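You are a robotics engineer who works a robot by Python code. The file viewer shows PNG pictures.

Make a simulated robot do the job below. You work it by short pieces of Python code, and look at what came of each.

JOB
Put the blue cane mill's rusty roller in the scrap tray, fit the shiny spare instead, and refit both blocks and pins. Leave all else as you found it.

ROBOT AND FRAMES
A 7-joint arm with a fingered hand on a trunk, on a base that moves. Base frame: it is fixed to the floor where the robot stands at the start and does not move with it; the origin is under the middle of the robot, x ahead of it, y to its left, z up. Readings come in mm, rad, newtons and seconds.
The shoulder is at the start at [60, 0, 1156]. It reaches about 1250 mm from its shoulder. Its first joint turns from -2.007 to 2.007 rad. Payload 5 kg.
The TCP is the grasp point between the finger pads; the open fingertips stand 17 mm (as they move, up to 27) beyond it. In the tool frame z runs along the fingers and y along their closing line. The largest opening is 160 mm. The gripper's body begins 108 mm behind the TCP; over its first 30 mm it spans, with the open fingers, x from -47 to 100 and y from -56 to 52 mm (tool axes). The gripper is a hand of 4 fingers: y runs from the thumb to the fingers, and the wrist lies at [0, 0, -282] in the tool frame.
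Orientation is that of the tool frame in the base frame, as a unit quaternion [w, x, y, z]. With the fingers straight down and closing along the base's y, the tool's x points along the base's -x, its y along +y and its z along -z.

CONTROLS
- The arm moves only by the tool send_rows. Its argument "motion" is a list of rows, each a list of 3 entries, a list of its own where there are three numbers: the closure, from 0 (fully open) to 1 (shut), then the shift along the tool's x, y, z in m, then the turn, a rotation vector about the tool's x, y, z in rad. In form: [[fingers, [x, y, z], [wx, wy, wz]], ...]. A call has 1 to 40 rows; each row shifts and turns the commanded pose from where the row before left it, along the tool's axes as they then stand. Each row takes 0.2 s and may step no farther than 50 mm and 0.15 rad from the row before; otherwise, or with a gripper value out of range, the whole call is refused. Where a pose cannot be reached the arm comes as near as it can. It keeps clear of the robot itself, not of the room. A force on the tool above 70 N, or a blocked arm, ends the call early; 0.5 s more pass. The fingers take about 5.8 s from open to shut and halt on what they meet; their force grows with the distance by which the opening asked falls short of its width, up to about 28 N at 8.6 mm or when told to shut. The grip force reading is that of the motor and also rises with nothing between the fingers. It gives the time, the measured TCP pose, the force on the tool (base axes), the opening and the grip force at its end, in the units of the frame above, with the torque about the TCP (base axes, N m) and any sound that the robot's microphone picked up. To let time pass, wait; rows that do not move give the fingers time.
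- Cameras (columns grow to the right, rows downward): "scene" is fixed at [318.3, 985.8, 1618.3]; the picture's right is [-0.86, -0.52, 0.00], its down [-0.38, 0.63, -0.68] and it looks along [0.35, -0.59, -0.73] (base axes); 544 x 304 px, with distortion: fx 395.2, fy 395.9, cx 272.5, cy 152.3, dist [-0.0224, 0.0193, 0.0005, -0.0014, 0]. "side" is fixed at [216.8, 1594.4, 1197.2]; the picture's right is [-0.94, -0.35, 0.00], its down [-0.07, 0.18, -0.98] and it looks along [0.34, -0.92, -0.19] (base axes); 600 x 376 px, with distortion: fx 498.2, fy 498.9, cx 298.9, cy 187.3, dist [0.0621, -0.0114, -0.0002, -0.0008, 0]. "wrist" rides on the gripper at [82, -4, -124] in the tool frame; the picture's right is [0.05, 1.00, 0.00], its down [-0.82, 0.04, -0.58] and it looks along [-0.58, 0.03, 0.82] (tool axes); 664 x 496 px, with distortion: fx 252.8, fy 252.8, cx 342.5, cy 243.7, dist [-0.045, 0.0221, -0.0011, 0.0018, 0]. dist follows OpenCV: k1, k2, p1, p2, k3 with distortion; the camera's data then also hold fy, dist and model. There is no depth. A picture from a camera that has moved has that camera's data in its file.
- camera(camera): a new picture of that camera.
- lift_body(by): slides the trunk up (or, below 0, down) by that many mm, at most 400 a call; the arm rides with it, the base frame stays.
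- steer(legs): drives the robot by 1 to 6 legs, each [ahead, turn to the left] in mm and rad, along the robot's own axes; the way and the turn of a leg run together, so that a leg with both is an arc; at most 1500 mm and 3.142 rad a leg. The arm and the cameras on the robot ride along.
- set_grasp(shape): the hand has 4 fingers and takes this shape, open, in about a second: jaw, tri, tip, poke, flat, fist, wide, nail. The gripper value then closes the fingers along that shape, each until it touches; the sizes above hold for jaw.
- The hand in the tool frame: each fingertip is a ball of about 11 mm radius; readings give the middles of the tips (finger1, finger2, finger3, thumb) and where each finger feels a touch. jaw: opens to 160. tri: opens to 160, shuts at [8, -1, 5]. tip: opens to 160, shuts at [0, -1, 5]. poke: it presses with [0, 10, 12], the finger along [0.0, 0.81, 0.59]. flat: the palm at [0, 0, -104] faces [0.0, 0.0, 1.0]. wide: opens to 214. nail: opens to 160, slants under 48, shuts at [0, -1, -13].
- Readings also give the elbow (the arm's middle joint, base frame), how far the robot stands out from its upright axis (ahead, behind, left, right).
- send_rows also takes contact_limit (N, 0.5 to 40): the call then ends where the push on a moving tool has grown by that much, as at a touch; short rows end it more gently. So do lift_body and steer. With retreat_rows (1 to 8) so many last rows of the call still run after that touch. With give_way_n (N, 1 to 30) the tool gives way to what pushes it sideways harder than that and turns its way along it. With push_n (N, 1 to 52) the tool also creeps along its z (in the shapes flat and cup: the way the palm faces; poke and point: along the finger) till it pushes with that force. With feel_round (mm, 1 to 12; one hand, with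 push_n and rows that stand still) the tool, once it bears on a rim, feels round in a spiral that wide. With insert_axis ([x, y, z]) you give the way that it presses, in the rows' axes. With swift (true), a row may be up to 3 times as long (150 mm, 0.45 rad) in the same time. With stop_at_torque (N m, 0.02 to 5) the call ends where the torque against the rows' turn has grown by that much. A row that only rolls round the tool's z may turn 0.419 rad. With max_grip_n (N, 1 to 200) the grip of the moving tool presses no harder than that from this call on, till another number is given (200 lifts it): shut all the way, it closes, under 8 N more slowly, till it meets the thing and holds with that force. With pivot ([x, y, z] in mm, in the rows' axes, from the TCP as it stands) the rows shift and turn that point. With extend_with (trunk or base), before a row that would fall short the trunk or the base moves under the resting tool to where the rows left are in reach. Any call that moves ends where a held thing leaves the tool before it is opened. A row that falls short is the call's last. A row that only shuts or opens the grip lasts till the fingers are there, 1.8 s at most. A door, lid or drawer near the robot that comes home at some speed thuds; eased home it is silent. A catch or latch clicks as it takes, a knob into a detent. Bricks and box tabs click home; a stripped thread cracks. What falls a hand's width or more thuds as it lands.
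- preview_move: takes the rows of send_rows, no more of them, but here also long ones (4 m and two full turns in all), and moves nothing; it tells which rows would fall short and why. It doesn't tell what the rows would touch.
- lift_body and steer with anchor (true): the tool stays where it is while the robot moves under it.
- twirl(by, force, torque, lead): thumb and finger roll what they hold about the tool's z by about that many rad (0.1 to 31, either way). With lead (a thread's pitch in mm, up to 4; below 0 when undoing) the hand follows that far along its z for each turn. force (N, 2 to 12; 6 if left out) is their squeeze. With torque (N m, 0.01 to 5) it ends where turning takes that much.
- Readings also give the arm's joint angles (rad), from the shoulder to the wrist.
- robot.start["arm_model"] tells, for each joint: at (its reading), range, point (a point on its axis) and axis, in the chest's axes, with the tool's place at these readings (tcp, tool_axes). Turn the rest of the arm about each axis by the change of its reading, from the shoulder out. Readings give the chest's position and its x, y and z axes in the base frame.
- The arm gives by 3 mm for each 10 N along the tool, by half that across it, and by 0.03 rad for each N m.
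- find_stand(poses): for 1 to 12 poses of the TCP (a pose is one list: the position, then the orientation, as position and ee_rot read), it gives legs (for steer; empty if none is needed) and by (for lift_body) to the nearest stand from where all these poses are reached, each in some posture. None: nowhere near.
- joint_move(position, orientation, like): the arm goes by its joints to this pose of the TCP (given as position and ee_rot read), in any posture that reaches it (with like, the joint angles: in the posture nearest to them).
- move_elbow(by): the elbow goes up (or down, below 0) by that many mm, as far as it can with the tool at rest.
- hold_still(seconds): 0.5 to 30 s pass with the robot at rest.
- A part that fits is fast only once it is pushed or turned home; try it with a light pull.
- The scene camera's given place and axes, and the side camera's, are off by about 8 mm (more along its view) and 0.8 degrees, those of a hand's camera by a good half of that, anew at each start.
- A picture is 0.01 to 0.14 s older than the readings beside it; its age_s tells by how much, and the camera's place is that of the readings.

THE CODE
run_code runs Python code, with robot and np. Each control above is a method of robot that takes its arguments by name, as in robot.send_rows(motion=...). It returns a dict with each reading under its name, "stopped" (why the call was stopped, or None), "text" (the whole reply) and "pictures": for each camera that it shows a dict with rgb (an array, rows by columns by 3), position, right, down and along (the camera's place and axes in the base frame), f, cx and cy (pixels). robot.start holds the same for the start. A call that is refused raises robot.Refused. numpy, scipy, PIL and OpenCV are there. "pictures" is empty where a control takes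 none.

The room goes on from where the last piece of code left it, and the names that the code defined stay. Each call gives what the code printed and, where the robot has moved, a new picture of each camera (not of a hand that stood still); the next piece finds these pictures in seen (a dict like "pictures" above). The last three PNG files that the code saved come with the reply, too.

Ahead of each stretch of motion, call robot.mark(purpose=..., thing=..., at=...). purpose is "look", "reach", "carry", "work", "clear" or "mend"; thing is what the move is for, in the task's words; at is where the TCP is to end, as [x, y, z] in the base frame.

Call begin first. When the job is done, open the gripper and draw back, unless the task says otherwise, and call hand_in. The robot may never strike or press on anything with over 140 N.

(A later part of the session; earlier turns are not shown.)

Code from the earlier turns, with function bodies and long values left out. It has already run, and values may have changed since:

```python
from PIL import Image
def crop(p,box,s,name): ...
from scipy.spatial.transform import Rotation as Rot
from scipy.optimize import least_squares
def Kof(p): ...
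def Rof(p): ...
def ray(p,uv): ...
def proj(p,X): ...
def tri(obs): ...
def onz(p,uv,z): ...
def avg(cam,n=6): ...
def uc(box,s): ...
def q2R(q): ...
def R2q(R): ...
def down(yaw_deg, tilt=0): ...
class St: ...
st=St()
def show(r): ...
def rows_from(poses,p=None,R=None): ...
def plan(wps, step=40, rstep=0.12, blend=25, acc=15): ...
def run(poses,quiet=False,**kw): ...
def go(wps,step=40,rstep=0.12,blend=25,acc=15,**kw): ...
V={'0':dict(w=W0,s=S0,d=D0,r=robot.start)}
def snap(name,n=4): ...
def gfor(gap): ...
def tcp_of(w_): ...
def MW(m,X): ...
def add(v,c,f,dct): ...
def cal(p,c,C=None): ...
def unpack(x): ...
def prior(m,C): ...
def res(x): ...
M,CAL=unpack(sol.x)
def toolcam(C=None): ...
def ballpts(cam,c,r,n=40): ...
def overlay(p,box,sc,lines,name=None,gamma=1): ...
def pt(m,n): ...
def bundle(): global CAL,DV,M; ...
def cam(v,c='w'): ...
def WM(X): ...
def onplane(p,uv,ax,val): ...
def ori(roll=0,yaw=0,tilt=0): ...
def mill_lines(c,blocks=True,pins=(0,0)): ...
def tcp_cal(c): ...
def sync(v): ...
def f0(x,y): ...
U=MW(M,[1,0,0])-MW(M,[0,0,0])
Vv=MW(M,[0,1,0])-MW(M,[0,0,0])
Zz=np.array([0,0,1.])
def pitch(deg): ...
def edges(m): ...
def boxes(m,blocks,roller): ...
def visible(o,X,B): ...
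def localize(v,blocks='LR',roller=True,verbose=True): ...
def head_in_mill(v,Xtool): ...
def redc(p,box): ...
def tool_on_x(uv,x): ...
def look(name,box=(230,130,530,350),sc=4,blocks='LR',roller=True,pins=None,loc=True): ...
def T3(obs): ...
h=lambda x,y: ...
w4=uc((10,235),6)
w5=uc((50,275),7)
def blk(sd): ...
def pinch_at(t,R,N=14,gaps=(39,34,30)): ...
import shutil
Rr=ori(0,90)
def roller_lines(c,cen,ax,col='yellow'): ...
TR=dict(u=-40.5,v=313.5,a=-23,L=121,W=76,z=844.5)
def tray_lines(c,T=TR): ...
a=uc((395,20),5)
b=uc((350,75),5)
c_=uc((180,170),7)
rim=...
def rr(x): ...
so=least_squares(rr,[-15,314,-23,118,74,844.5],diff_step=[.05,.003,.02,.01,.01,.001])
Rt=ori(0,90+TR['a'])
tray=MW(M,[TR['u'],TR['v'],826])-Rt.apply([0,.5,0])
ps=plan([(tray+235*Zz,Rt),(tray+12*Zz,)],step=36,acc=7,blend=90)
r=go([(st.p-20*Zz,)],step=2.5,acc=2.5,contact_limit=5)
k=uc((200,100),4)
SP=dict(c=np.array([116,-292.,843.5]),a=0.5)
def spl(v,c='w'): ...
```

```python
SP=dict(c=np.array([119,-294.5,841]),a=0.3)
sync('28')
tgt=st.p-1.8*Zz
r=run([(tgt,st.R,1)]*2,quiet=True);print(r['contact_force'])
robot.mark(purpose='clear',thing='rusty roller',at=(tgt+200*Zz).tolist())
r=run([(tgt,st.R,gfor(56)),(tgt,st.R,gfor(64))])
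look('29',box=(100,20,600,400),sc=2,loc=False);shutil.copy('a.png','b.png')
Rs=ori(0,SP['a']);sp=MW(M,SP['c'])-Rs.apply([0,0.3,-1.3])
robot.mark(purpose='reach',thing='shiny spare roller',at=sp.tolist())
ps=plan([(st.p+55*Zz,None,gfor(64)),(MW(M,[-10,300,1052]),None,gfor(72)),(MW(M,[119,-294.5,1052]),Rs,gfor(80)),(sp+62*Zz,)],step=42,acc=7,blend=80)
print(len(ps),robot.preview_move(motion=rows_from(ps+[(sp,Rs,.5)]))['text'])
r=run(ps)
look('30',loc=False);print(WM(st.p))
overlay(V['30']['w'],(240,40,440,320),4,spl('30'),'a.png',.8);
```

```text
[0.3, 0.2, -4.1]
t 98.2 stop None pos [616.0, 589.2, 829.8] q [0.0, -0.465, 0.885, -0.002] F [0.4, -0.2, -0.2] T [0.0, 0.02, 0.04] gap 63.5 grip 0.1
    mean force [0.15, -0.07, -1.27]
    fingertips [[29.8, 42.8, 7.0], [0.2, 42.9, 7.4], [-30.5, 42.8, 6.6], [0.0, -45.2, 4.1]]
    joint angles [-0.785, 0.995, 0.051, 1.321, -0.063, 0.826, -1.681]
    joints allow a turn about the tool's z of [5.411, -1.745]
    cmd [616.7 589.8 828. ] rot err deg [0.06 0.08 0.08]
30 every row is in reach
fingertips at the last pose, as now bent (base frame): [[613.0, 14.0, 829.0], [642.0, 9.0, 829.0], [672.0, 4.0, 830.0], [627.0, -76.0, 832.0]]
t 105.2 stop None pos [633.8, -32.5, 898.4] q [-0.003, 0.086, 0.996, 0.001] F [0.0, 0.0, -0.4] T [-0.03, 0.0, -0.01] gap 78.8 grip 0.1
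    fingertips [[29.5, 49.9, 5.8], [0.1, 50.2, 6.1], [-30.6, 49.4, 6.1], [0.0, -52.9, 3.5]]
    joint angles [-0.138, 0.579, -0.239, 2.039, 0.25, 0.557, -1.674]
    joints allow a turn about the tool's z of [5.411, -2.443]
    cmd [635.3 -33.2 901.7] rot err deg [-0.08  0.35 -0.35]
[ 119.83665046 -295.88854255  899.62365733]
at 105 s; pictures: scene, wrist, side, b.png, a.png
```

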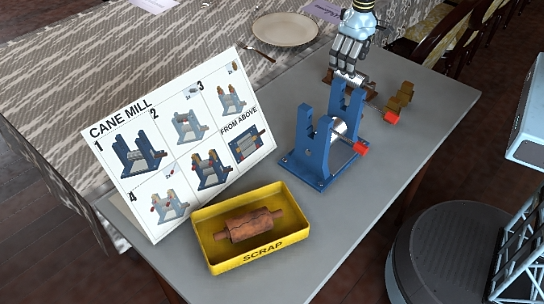

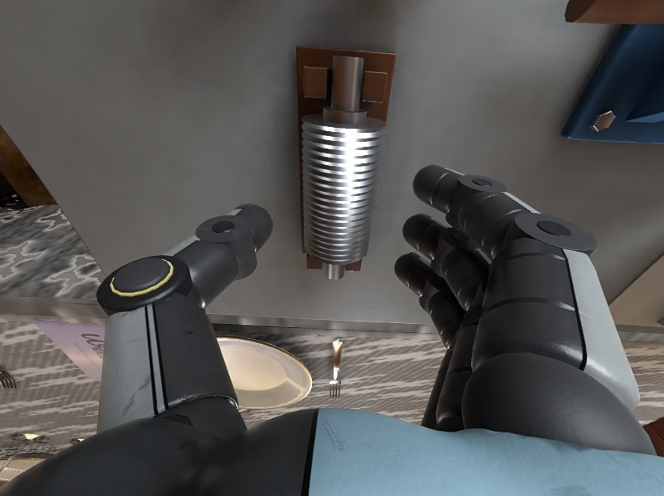

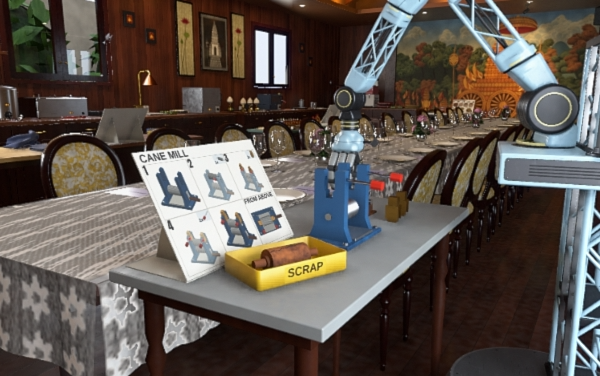

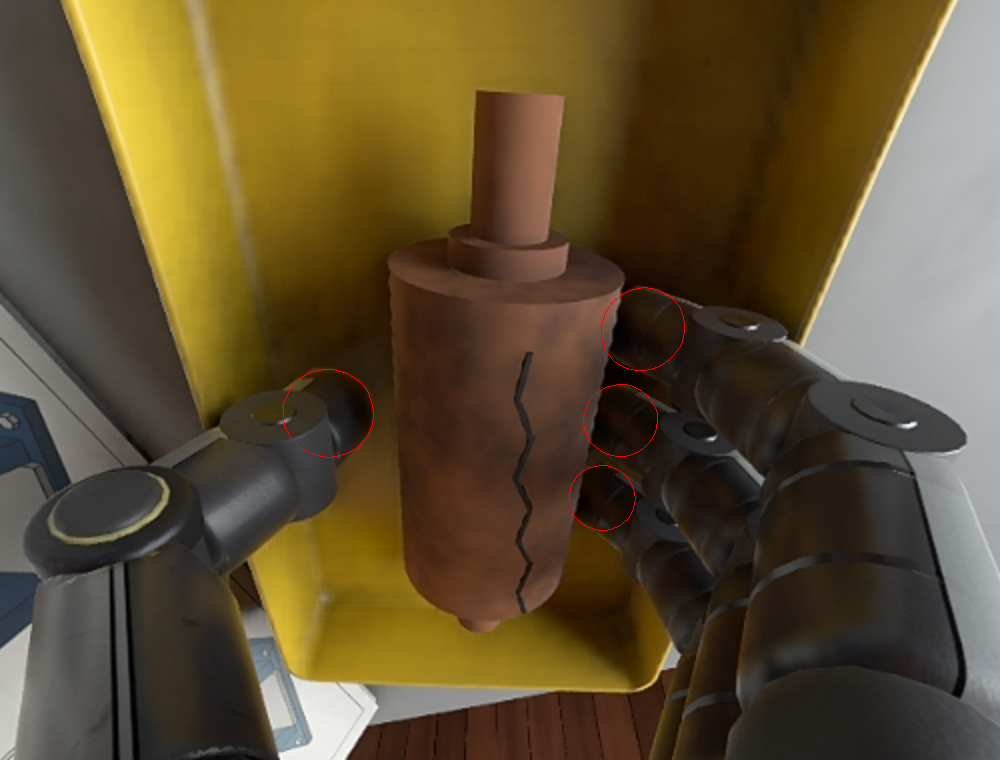

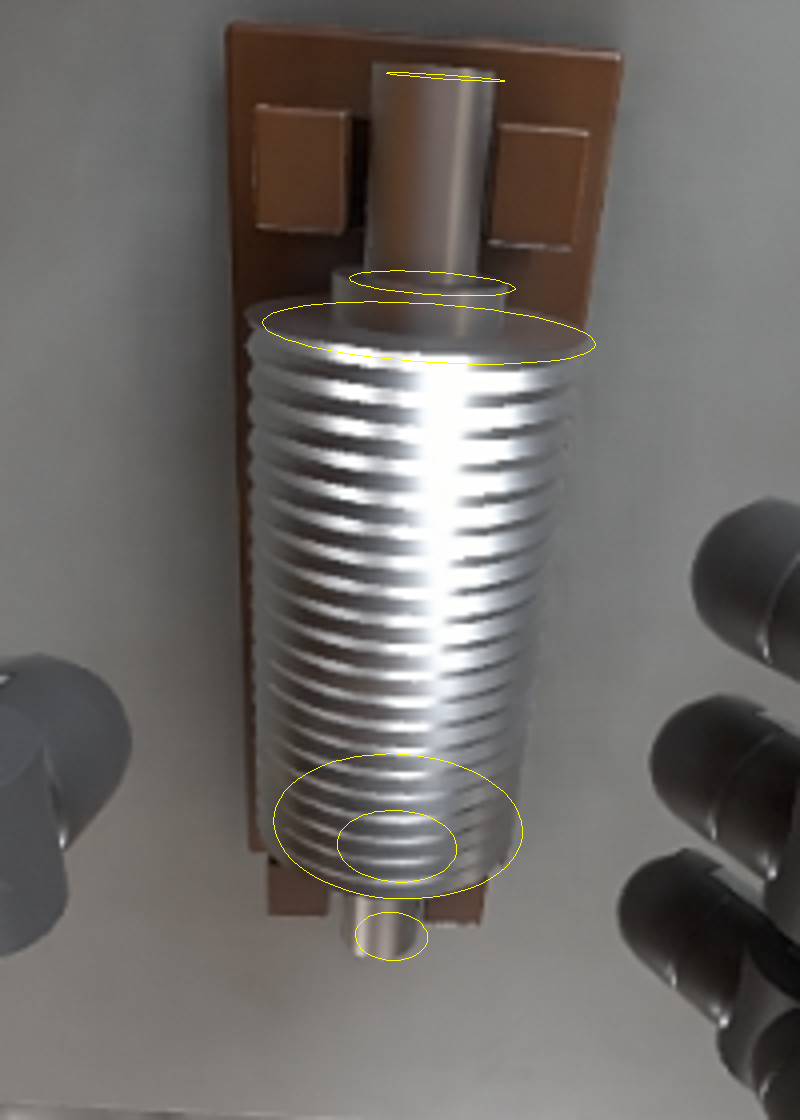

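```python
SP=dict(c=np.array([118,-296.8,842.5]),a=0.0)
Rs=ori(0,SP['a']);sp=MW(M,SP['c'])-Rs.apply([0,0.3,-1.3])
robot.mark(purpose='reach',thing='shiny spare roller',at=sp.tolist())
r=go([(sp,Rs,gfor(74))],step=16,acc=5)
look('31',loc=False);print(WM(st.p))
ref=roller_lines(toolcam(),np.array([-1.,0.5,-1.3]),[1,0,0.])
i1=overlay(V['31']['w'],(265,50,425,350),4,ref,None,.8);i2=overlay(V['27']['w'],(265,50,425,350),4,ref,None,.8)
def side(ims,name):
    o=Image.new('RGB',(sum(i.width for i in ims),max(i.height for i in ims)));x=0
    for i in ims:o.paste(i,(x,0));x+=i.width
    o.save(name)
side([i1,i2],'a.png')
```

```text
t 107.0 stop None pos [632.7, -33.7, 840.3] q [0.002, 0.092, 0.996, -0.001] F [0.3, 0.1, 0.3] T [0.0, -0.02, 0.0] gap 74.5 grip 0.0
    fingertips [[30.1, 48.1, 6.3], [0.6, 48.0, 6.0], [-29.9, 47.9, 5.9], [-0.2, -50.4, 3.9]]
    joint angles [-0.099, 0.675, -0.19, 2.046, 0.276, 0.442, -1.688]
    joints allow a turn about the tool's z of [5.411, -2.618]
    cmd [633.9 -35.2 841.2] rot err deg [ 0.09 -0.24  0.04]
[ 118.85309128 -296.19672894  840.47762561]
at 107 s; pictures: scene, wrist, side, a.png
```

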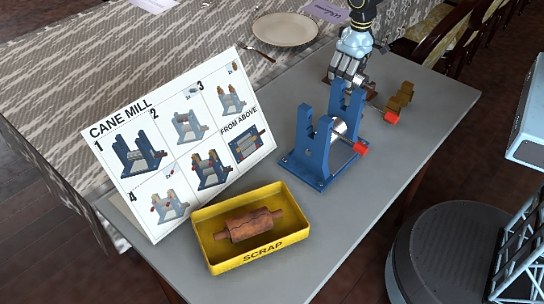

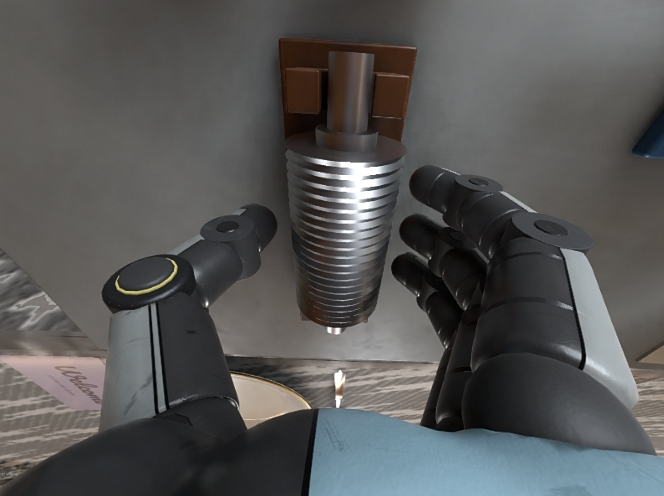

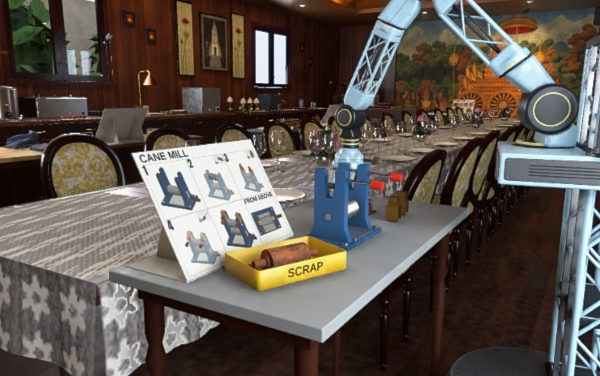

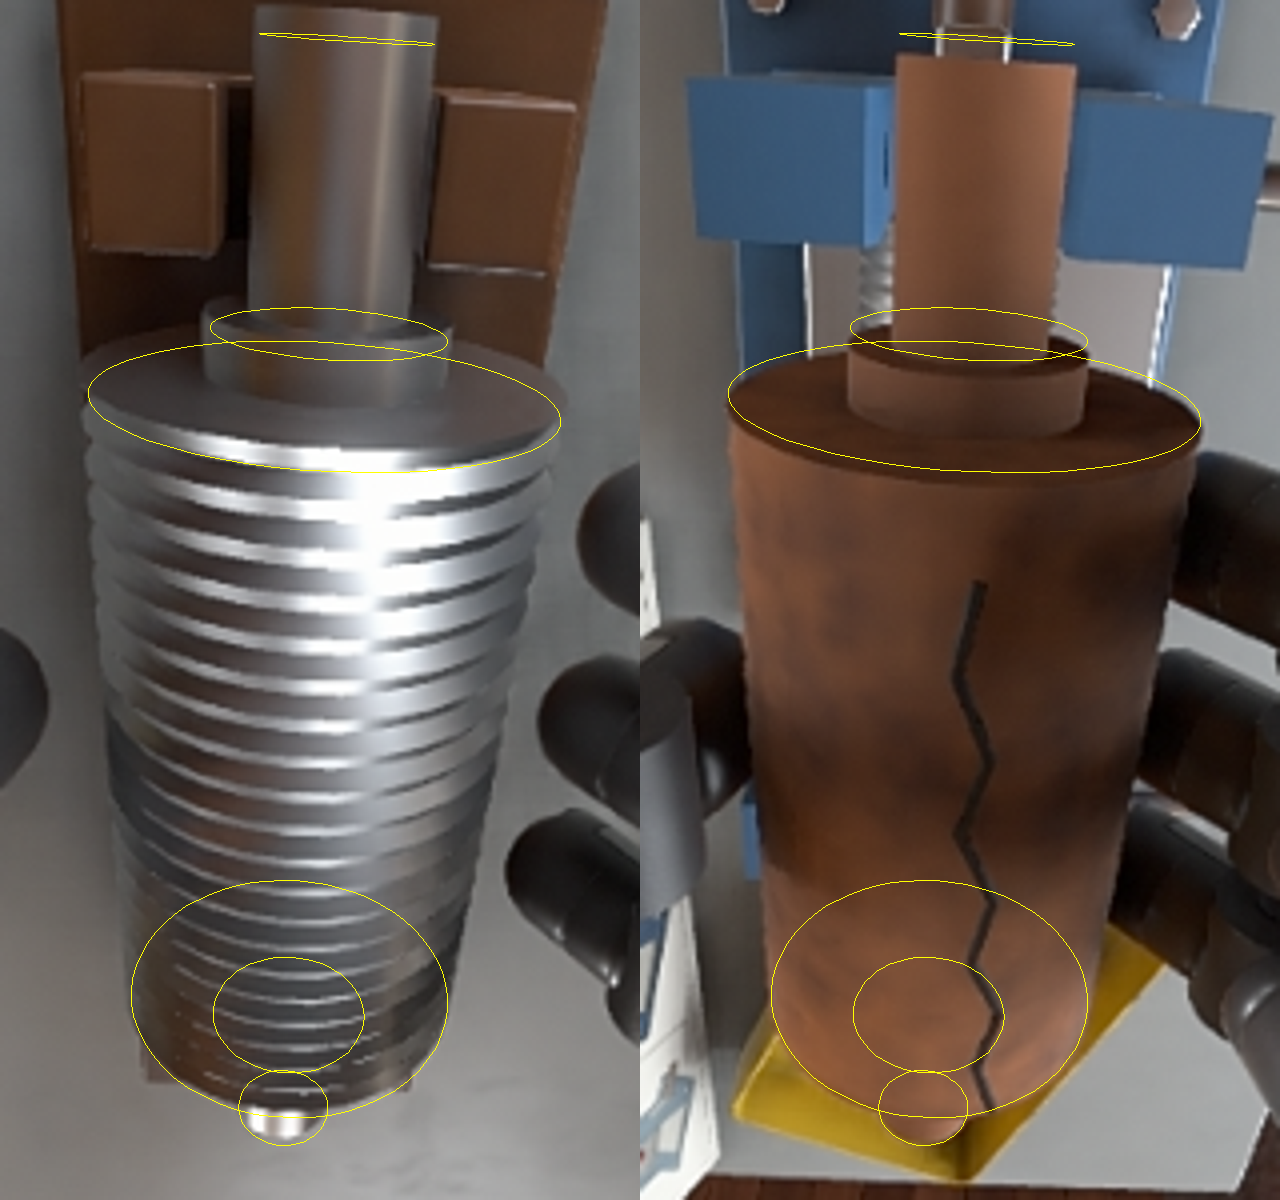

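```python
t=st.p+st.R.apply([1.5,0,-.5])
r=pinch_at(t,st.R,N=200,gaps=(70,66,63))
assert 45<r['finger_gap']<56 and r['grip_force']>20 and all(x is not None for x in r['touch'])
snap('32',2)
above=MW(M,[0,-1,1040])
robot.mark(purpose='carry',thing='shiny spare roller',at=MW(M,[0,-1,932]).tolist())
p1=st.p.copy();p1[2]=1075
ps=plan([(st.p+50*Zz,),(p1,ori(0,10)),(above+35*Zz,Rr),(above,Rr)],step=32,rstep=.11,acc=5,blend=60)
print(len(ps),robot.preview_move(motion=rows_from(ps))['text'])
r=run(ps+[ps[-1]]*2)
look('33',blocks='',roller=False)
i1=overlay(V['33']['w'],(265,50,425,350),4,ref+mill_lines(cam('33'),False,None),None,.8);i2=overlay(V['27']['w'],(265,50,425,350),4,ref+mill_lines(cam('27'),False,None),None,.8)
side([i1,i2],'a.png');crop(V['33']['d'],(300,110,420,220),9,'b.png')
```

```text
t 110.3 stop None pos [631.4, -33.8, 840.1] q [0.001, 0.092, 0.996, -0.001] F [-0.9, -0.8, 0.7] T [-0.04, 0.0, -0.02] gap 48.8 grip 27.6
    mean force [0.11, 0.09, 0.17]
    fingertips [[30.3, 36.6, 6.1], [1.0, 35.6, 5.7], [-30.3, 35.7, 5.8], [-0.1, -35.0, 3.5]]
    touch [[30.0, 27.4, 4.0], [-0.6, 28.0, 3.6], [-30.7, 28.2, 3.5], [0.0, -26.0, 0.9]]
    joint angles [-0.098, 0.674, -0.19, 2.051, 0.276, 0.438, -1.688]
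    joints allow a turn about the tool's z of [5.411, -2.618]
    cmd [633.4 -34.2 841. ] rot err deg [0.04 0.07 0.14]
28 every row is in reach
fingertips at the last pose, as now bent (base frame): [[531.0, 255.0, 1034.0], [536.0, 285.0, 1034.0], [542.0, 314.0, 1034.0], [606.0, 271.0, 1036.0]]
t 116.4 stop None pos [572.2, 279.2, 1040.4] q [0.001, -0.636, 0.771, 0.004] F [-0.3, -0.3, -8.1] T [-0.02, -0.01, 0.04] gap 48.8 grip 28.3
    mean force [0.28, -0.33, -8.34]
    fingertips [[30.3, 36.6, 6.1], [1.0, 35.6, 5.7], [-30.3, 35.7, 5.8], [-0.1, -35.0, 3.5]]
    touch [[29.4, 27.6, 4.0], [0.6, 28.0, 3.9], [-29.7, 28.3, 3.2], [-0.4, -25.7, 1.5]]
    joint angles [-0.394, 0.365, 0.12, 1.967, -0.049, 0.812, -2.41]
    joints allow a turn about the tool's z of [6.283, -1.571]
    cmd [ 571.9  277.4 1040. ] rot err deg [-0.28 -0.38  0.44]
33 n 117 med px 0.29 dv [-0.16 -3.19  1.05  0.12  0.03  0.05] tcp(mill) [   1.2   -0.9 1039. ]
at 116 s; pictures: scene, wrist, side, a.png, b.png
```

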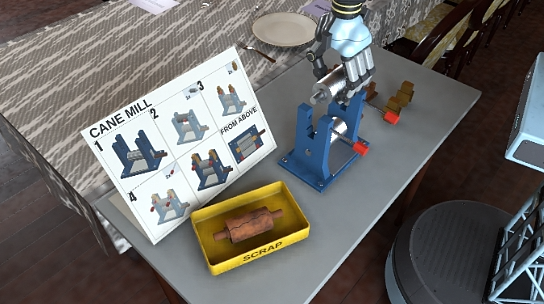

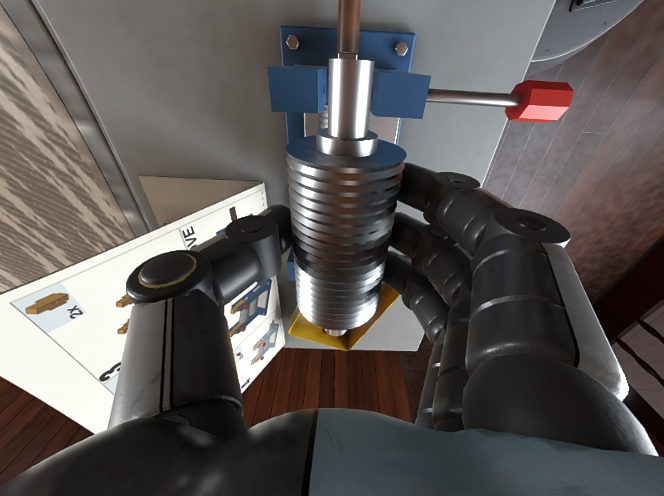

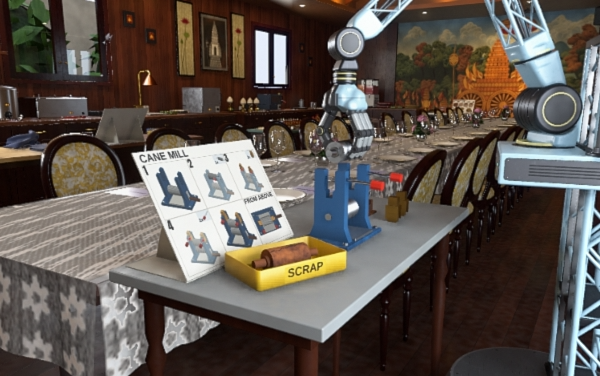

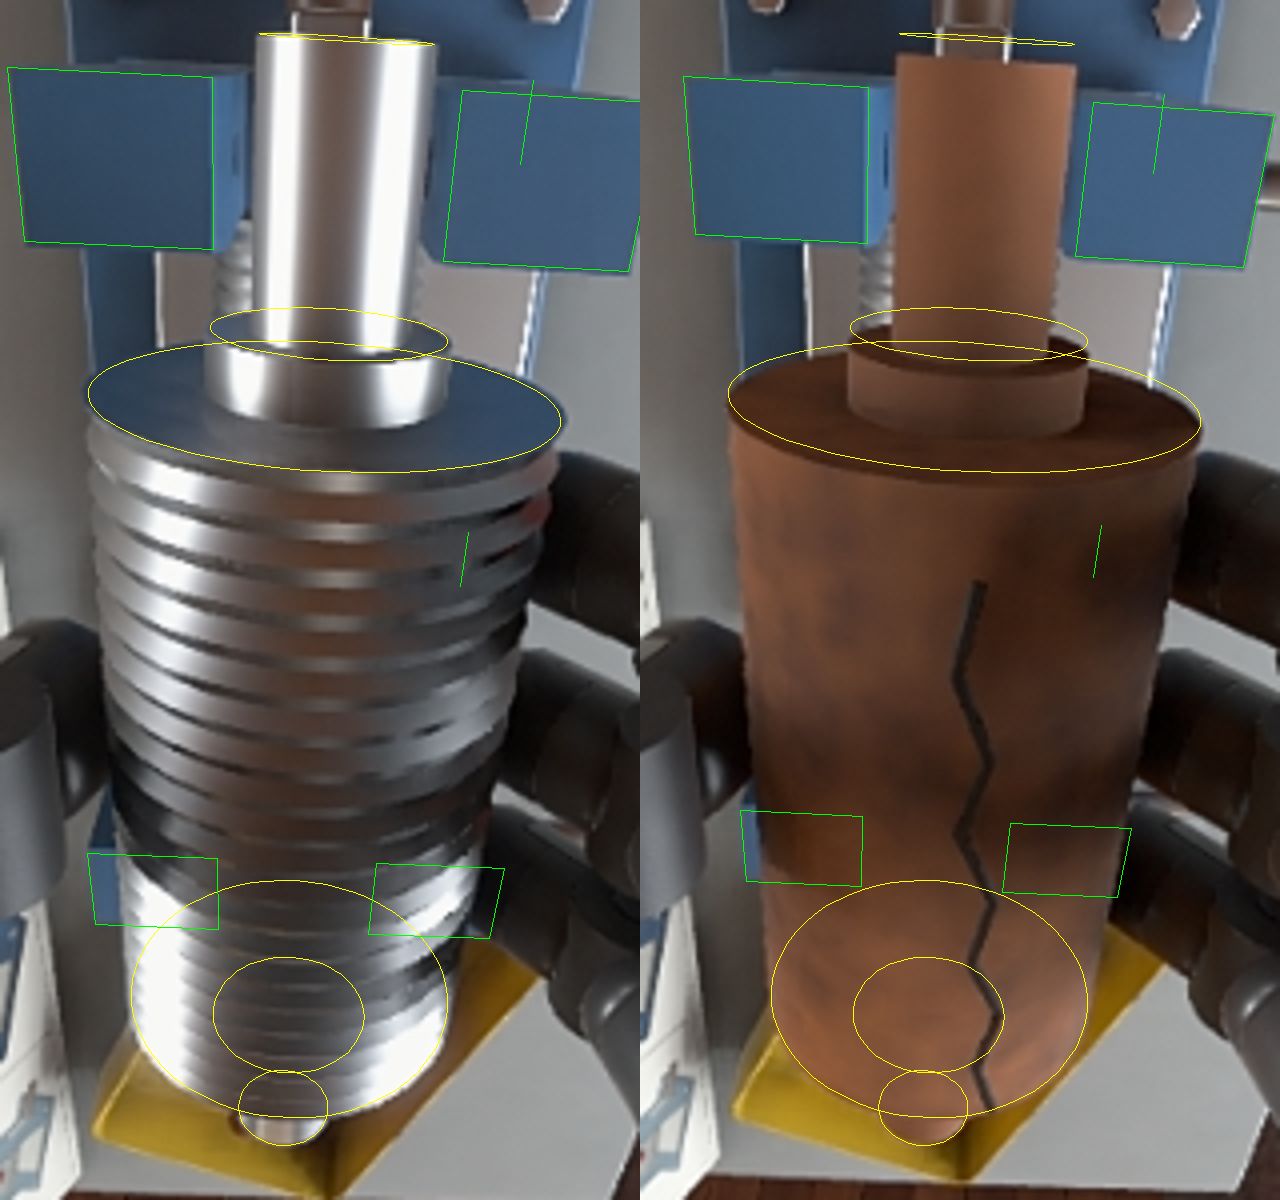

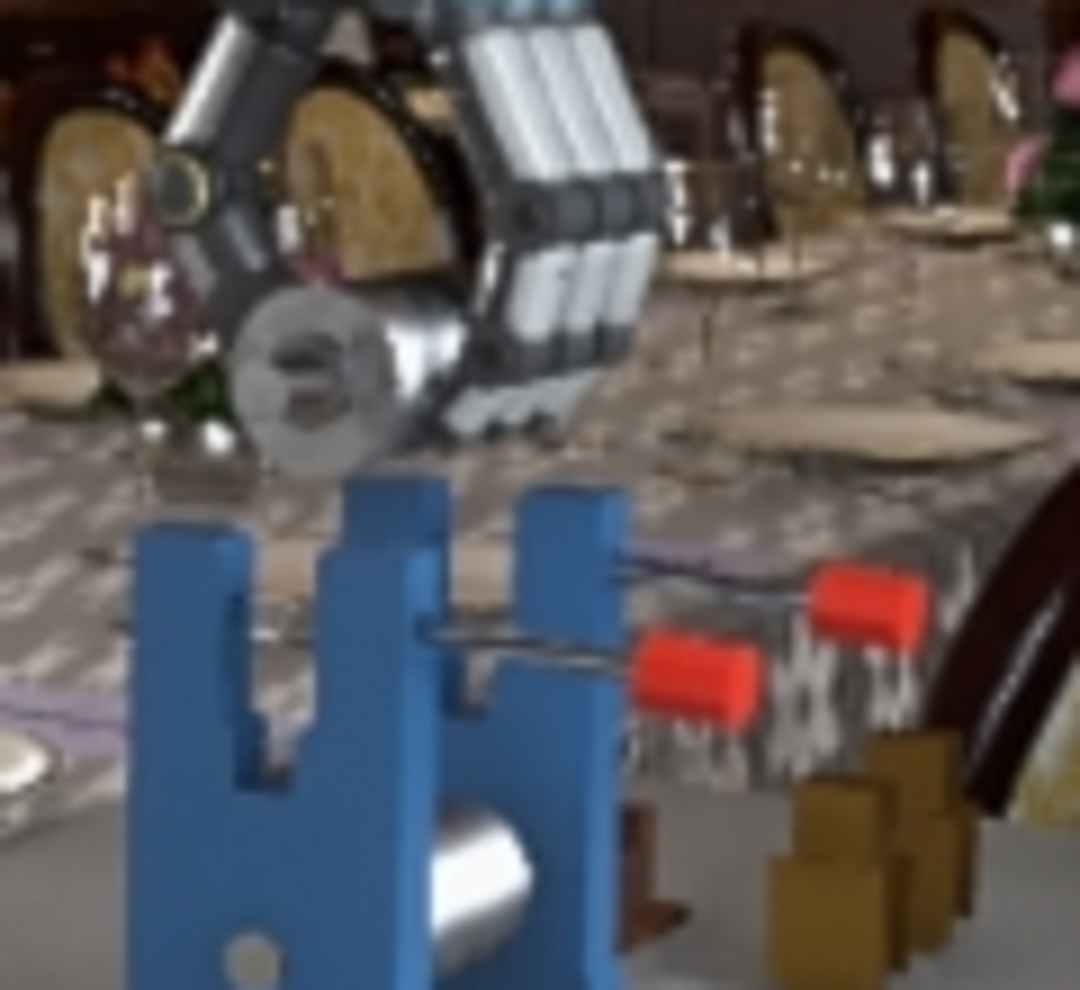

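```python
def pnp(v,pts):
    base=cal(V[v]['w'],'w');X=MW(M,[pt(M,n) for n in pts]);uv=np.array(list(pts.values()))
    f=lambda e:np.r_[((proj(cal(base,'w',dict(w=e)),X)-uv)/.8).ravel(),e/[2,2,2,.15,.15,.15]]
    so=least_squares(f,np.zeros(6)+1e-3);DV[v]=so.x;p,R=tcp_cal(cam(v))
    print(v,'tcp',WM(p).round(1),'rot vs Rr',np.degrees((Rr.inv()*R).as_rotvec()).round(2),'res',(so.fun[:-6]*.8).round(1))
k3=uc((170,20),3)
pnp('26',dict(BRor=k3(297,45),BRof=k3(774,77),SRor=k3(299,185),SRir=k3(325,501),SRof=k3(828,217),SRif=k3(755,523),CRor=(128,73.5),CRir=(169,183),CRof=(579,101),CRif=(529,200.5)))
sync('33')
r=go([(MW(M,[.3,-.8,955]),Rr)],step=12,acc=4)
look('34',blocks='',roller=False)
overlay(V['34']['w'],(110,0,590,300),2,mill_lines(cam('34'),False,None),'b.png',.7)
overlay(V['34']['w'],(230,10,470,210),5,[],'a.png',.7);
```

```text
26 tcp [  0.6  -2.2 931.1] rot vs Rr [-0.04  0.03  0.02] res [-0.7  0.3  0.5  0.   2.4  1.4  2.6 -0.8 -1.4  1.2 -1.2 -1.2 -1.   1.1 -3.1 -2.1  1.2  0.8  0.1 -1.7]
t 118.8 stop None pos [570.6, 276.9, 956.2] q [-0.001, -0.639, 0.769, -0.006] F [-0.7, 0.6, -7.7] T [0.07, 0.0, 0.0] gap 48.8 grip 27.9
    fingertips [[30.3, 36.6, 6.1], [1.0, 35.6, 5.7], [-30.3, 35.7, 5.8], [-0.1, -35.0, 3.5]]
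    touch [[29.8, 27.7, 3.9], [-0.2, 28.0, 4.0], [-30.2, 28.3, 3.8], [0.5, -26.6, 0.6]]
    joint angles [-0.431, 0.482, 0.087, 2.014, -0.086, 0.649, -2.382]
    joints allow a turn about the tool's z of [6.283, -1.571]
    cmd [572.2 277.6 955. ] rot err deg [0.46 0.53 0.03]
34 n 145 med px 0.27 dv [ 0.82 -1.72  0.33 -0.1   0.08 -0.04] tcp(mill) [  0.2  -1.2 956. ]
at 119 s; pictures: scene, wrist, side, b.png, a.png
```

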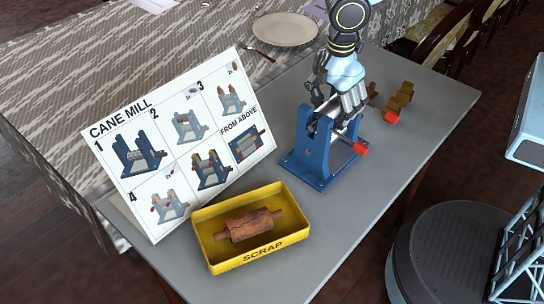

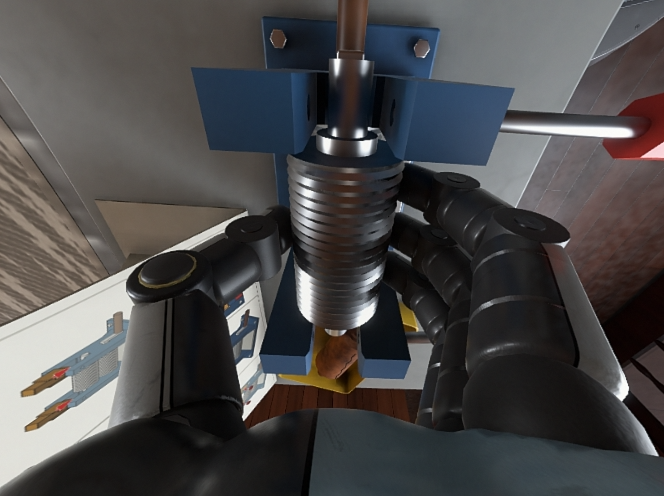

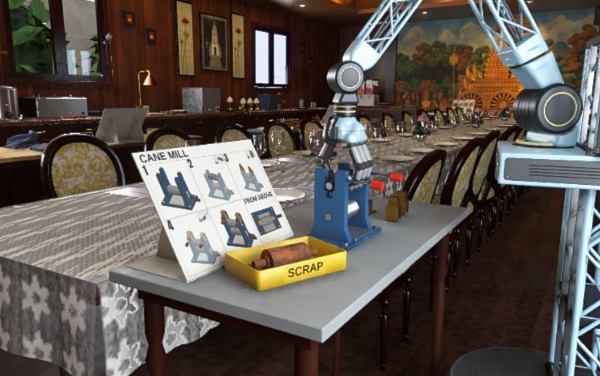

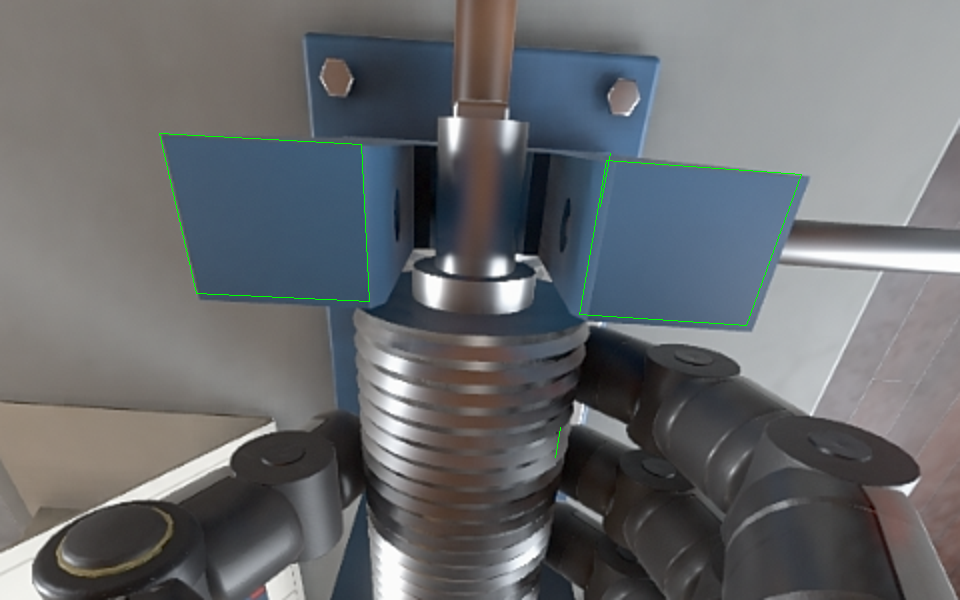

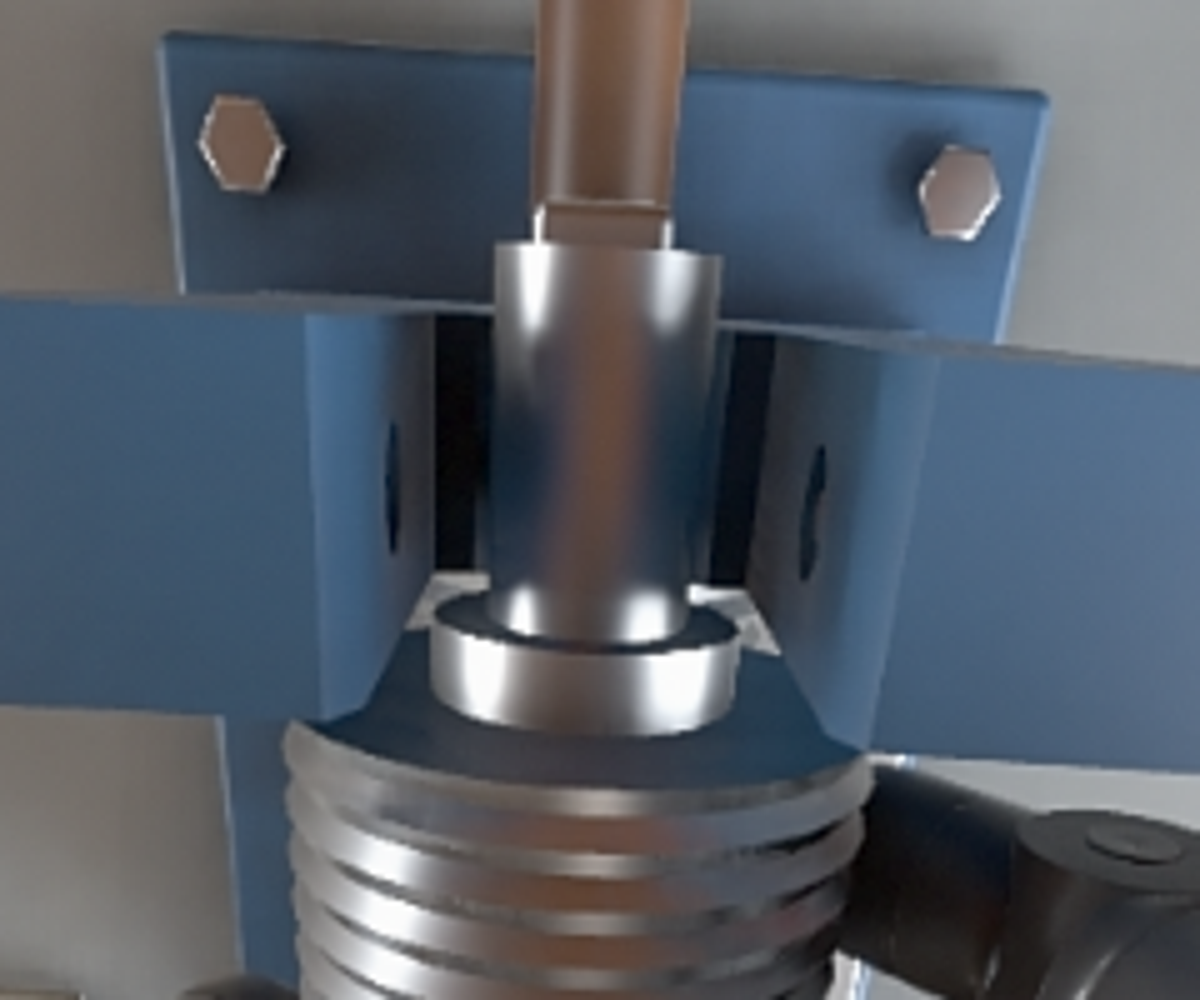

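```python
t=st.p+0.6*Vv+0.2*U;t[2]=926
r=go([(st.p+0.6*Vv+.2*U-2*Zz,),(t,)],step=3,acc=2,blend=1,contact_limit=7)
look('35',blocks='',roller=True);print(WM(st.p))
side([overlay(V[v]['w'],(265,20,425,400),3,[],None,.7) for v in('35','26')],'a.png')
side([overlay(V[v]['d'],(305,160,365,230),10,[],None,.8) for v in('35','26')],'b.png')
```

```text
t 121.8 stop stopped in row 12: the force on the tool changed by as much as was asked; the commanded pose now lies on the row's line, as far along as the tool got pos [572.1, 278.6, 932.2] q [-0.001, -0.639, 0.769, -0.006] F [0.6, -0.1, -7.1] T [0.05, -0.01, 0.0] gap 48.7 grip 27.5
    fingertips [[30.3, 36.6, 6.1], [1.0, 35.6, 5.7], [-30.3, 35.7, 5.8], [-0.1, -35.0, 3.5]]
    touch [[29.6, 28.2, 3.8], [0.2, 28.0, 4.5], [-30.3, 28.1, 3.9], [0.4, -25.7, 0.3]]
    joint angles [-0.428, 0.52, 0.091, 2.021, -0.096, 0.602, -2.372]
    joints allow a turn about the tool's z of [6.283, -1.571]
    stopped in row 12 the force on the tool changed by as much as was asked; the commanded pose now lies on the row's line, as far along as the tool got
    cmd [572.1 278.6 932.2] rot err deg [0. 0. 0.]
35 n 67 med px 0.13 dv [ 0.59 -1.8   0.11 -0.17  0.11 -0.02] tcp(mill) [ -0.1  -0.7 931.1]
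[ -0.14620486  -0.70907932 931.09491697]
at 122 s; pictures: scene, wrist, side, a.png, b.png
```

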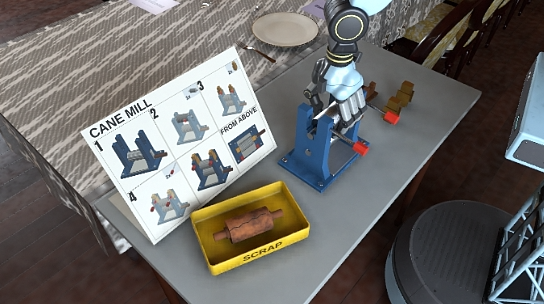

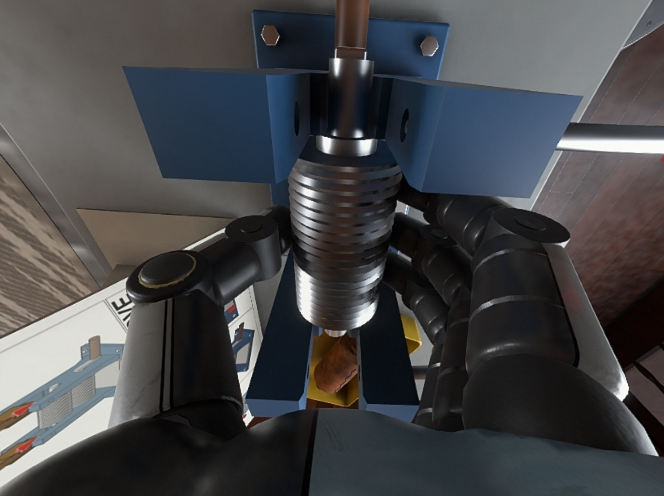

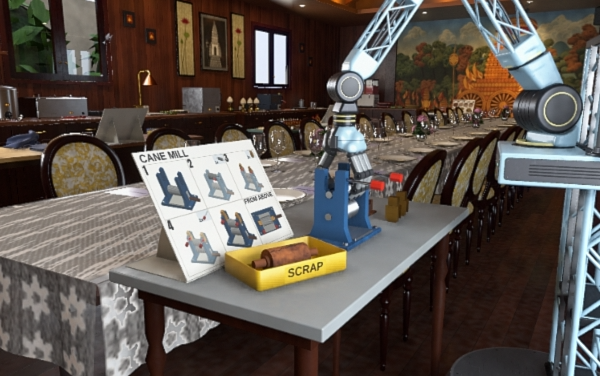

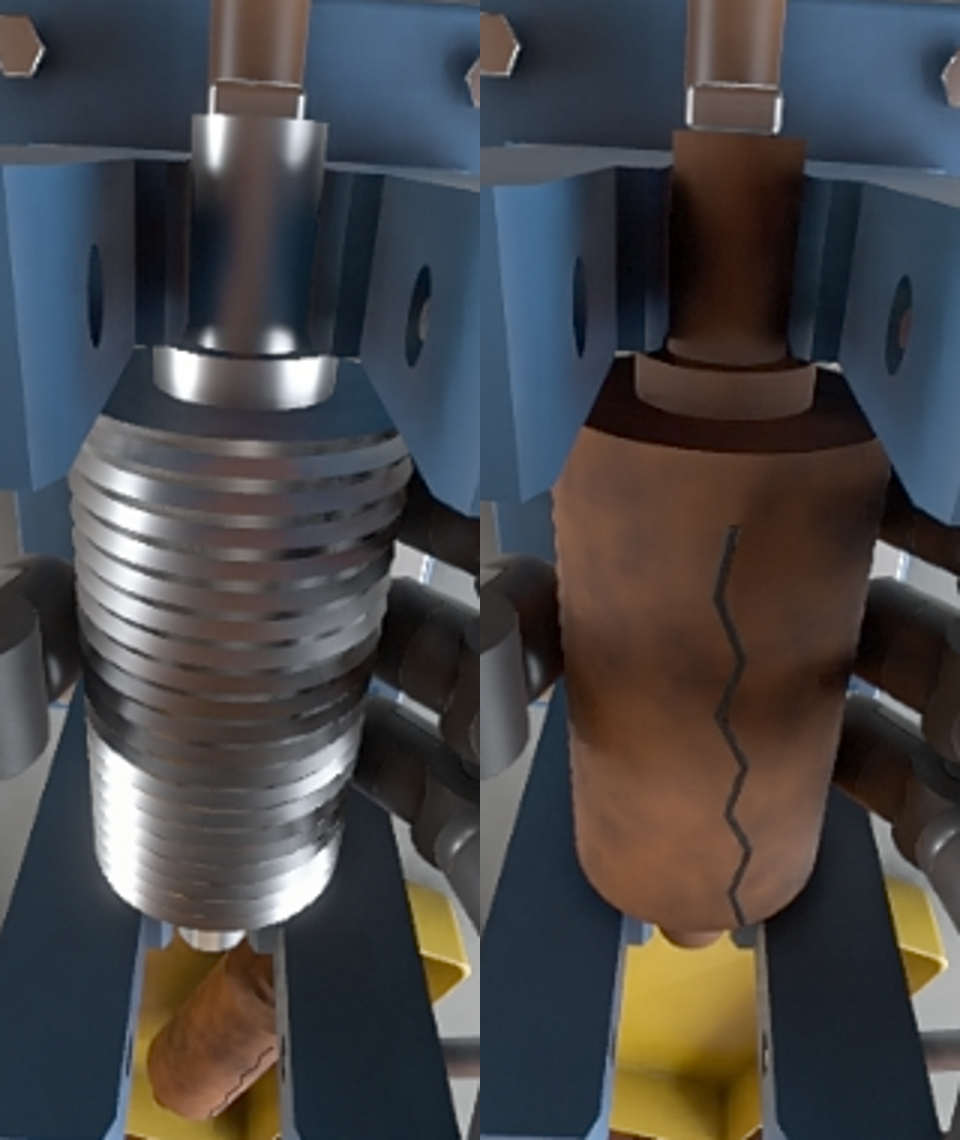

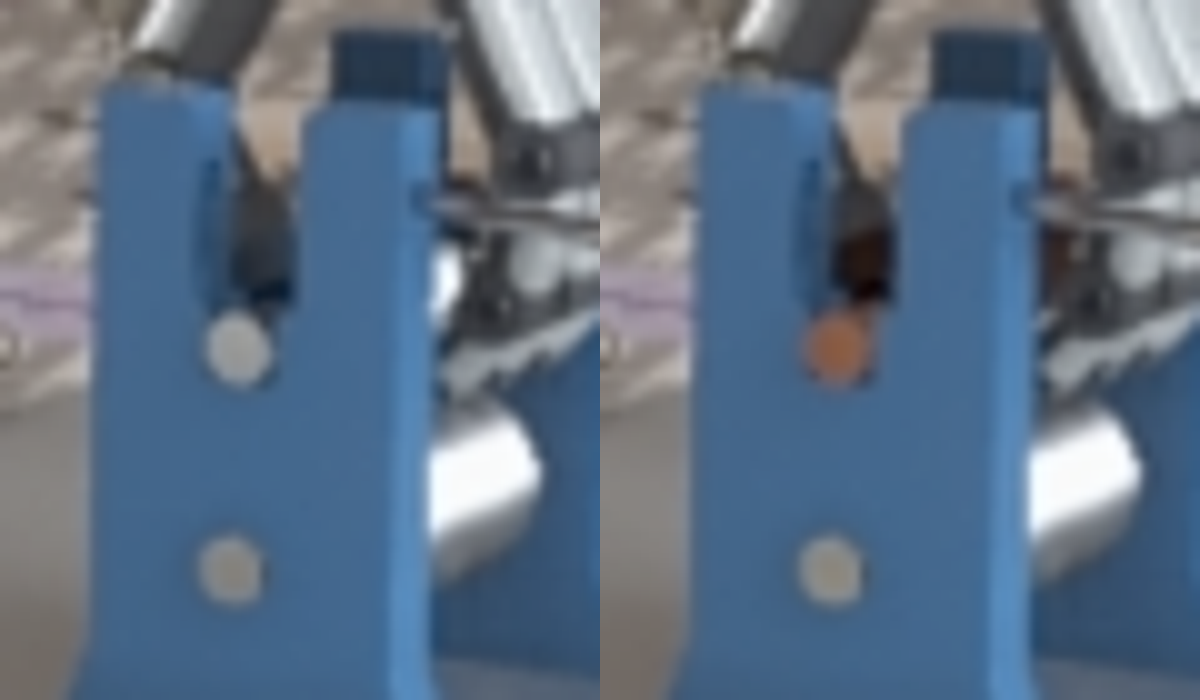

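```python
t1=st.p+1.2*Vv+.3*U;t2=t1-2.2*Zz
r=run([(t1,st.R,1),(t1-1*Zz,st.R,1),(t2,st.R,1),(t2,st.R,1)])
robot.mark(purpose='clear',thing='shiny spare roller',at=(t2+120*Zz).tolist())
r=run([(t2,st.R,gfor(76))],quiet=True)
look('36',blocks='',roller=True);print(WM(st.p))
side([overlay(V[v]['w'],(265,20,425,400),3,[],None,.7) for v in('36','25')],'a.png')
side([overlay(V[v]['d'],(305,160,365,230),10,[],None,.8) for v in('36','25')],'b.png')
```

```text
t 122.6 stop None pos [571.5, 278.5, 931.7] q [-0.004, -0.64, 0.768, -0.002] F [0.5, 0.4, -3.1] T [0.11, 0.0, 0.01] gap 48.7 grip 27.6
    fingertips [[30.3, 36.6, 6.1], [1.0, 35.6, 5.7], [-30.3, 35.7, 5.8], [-0.1, -35.0, 3.5]]
    touch [[29.9, 27.6, 4.1], [0.2, 27.9, 4.1], [-29.3, 28.3, 3.2], [-0.2, -24.9, 1.4]]
    joint angles [-0.426, 0.525, 0.093, 2.014, -0.094, 0.613, -2.374]
    joints allow a turn about the tool's z of [6.283, -1.571]
    cmd [572.3 278.9 928.9] rot err deg [-0.65 -0.1  -0.09]
36 n 85 med px 0.11 dv [ 0.82 -1.45  0.02 -0.14  0.09  0.06] tcp(mill) [  0.4  -0.4 931.2]
[  0.40384448  -0.35475361 931.24548169]
at 124 s; pictures: scene, wrist, side, a.png, b.png
```

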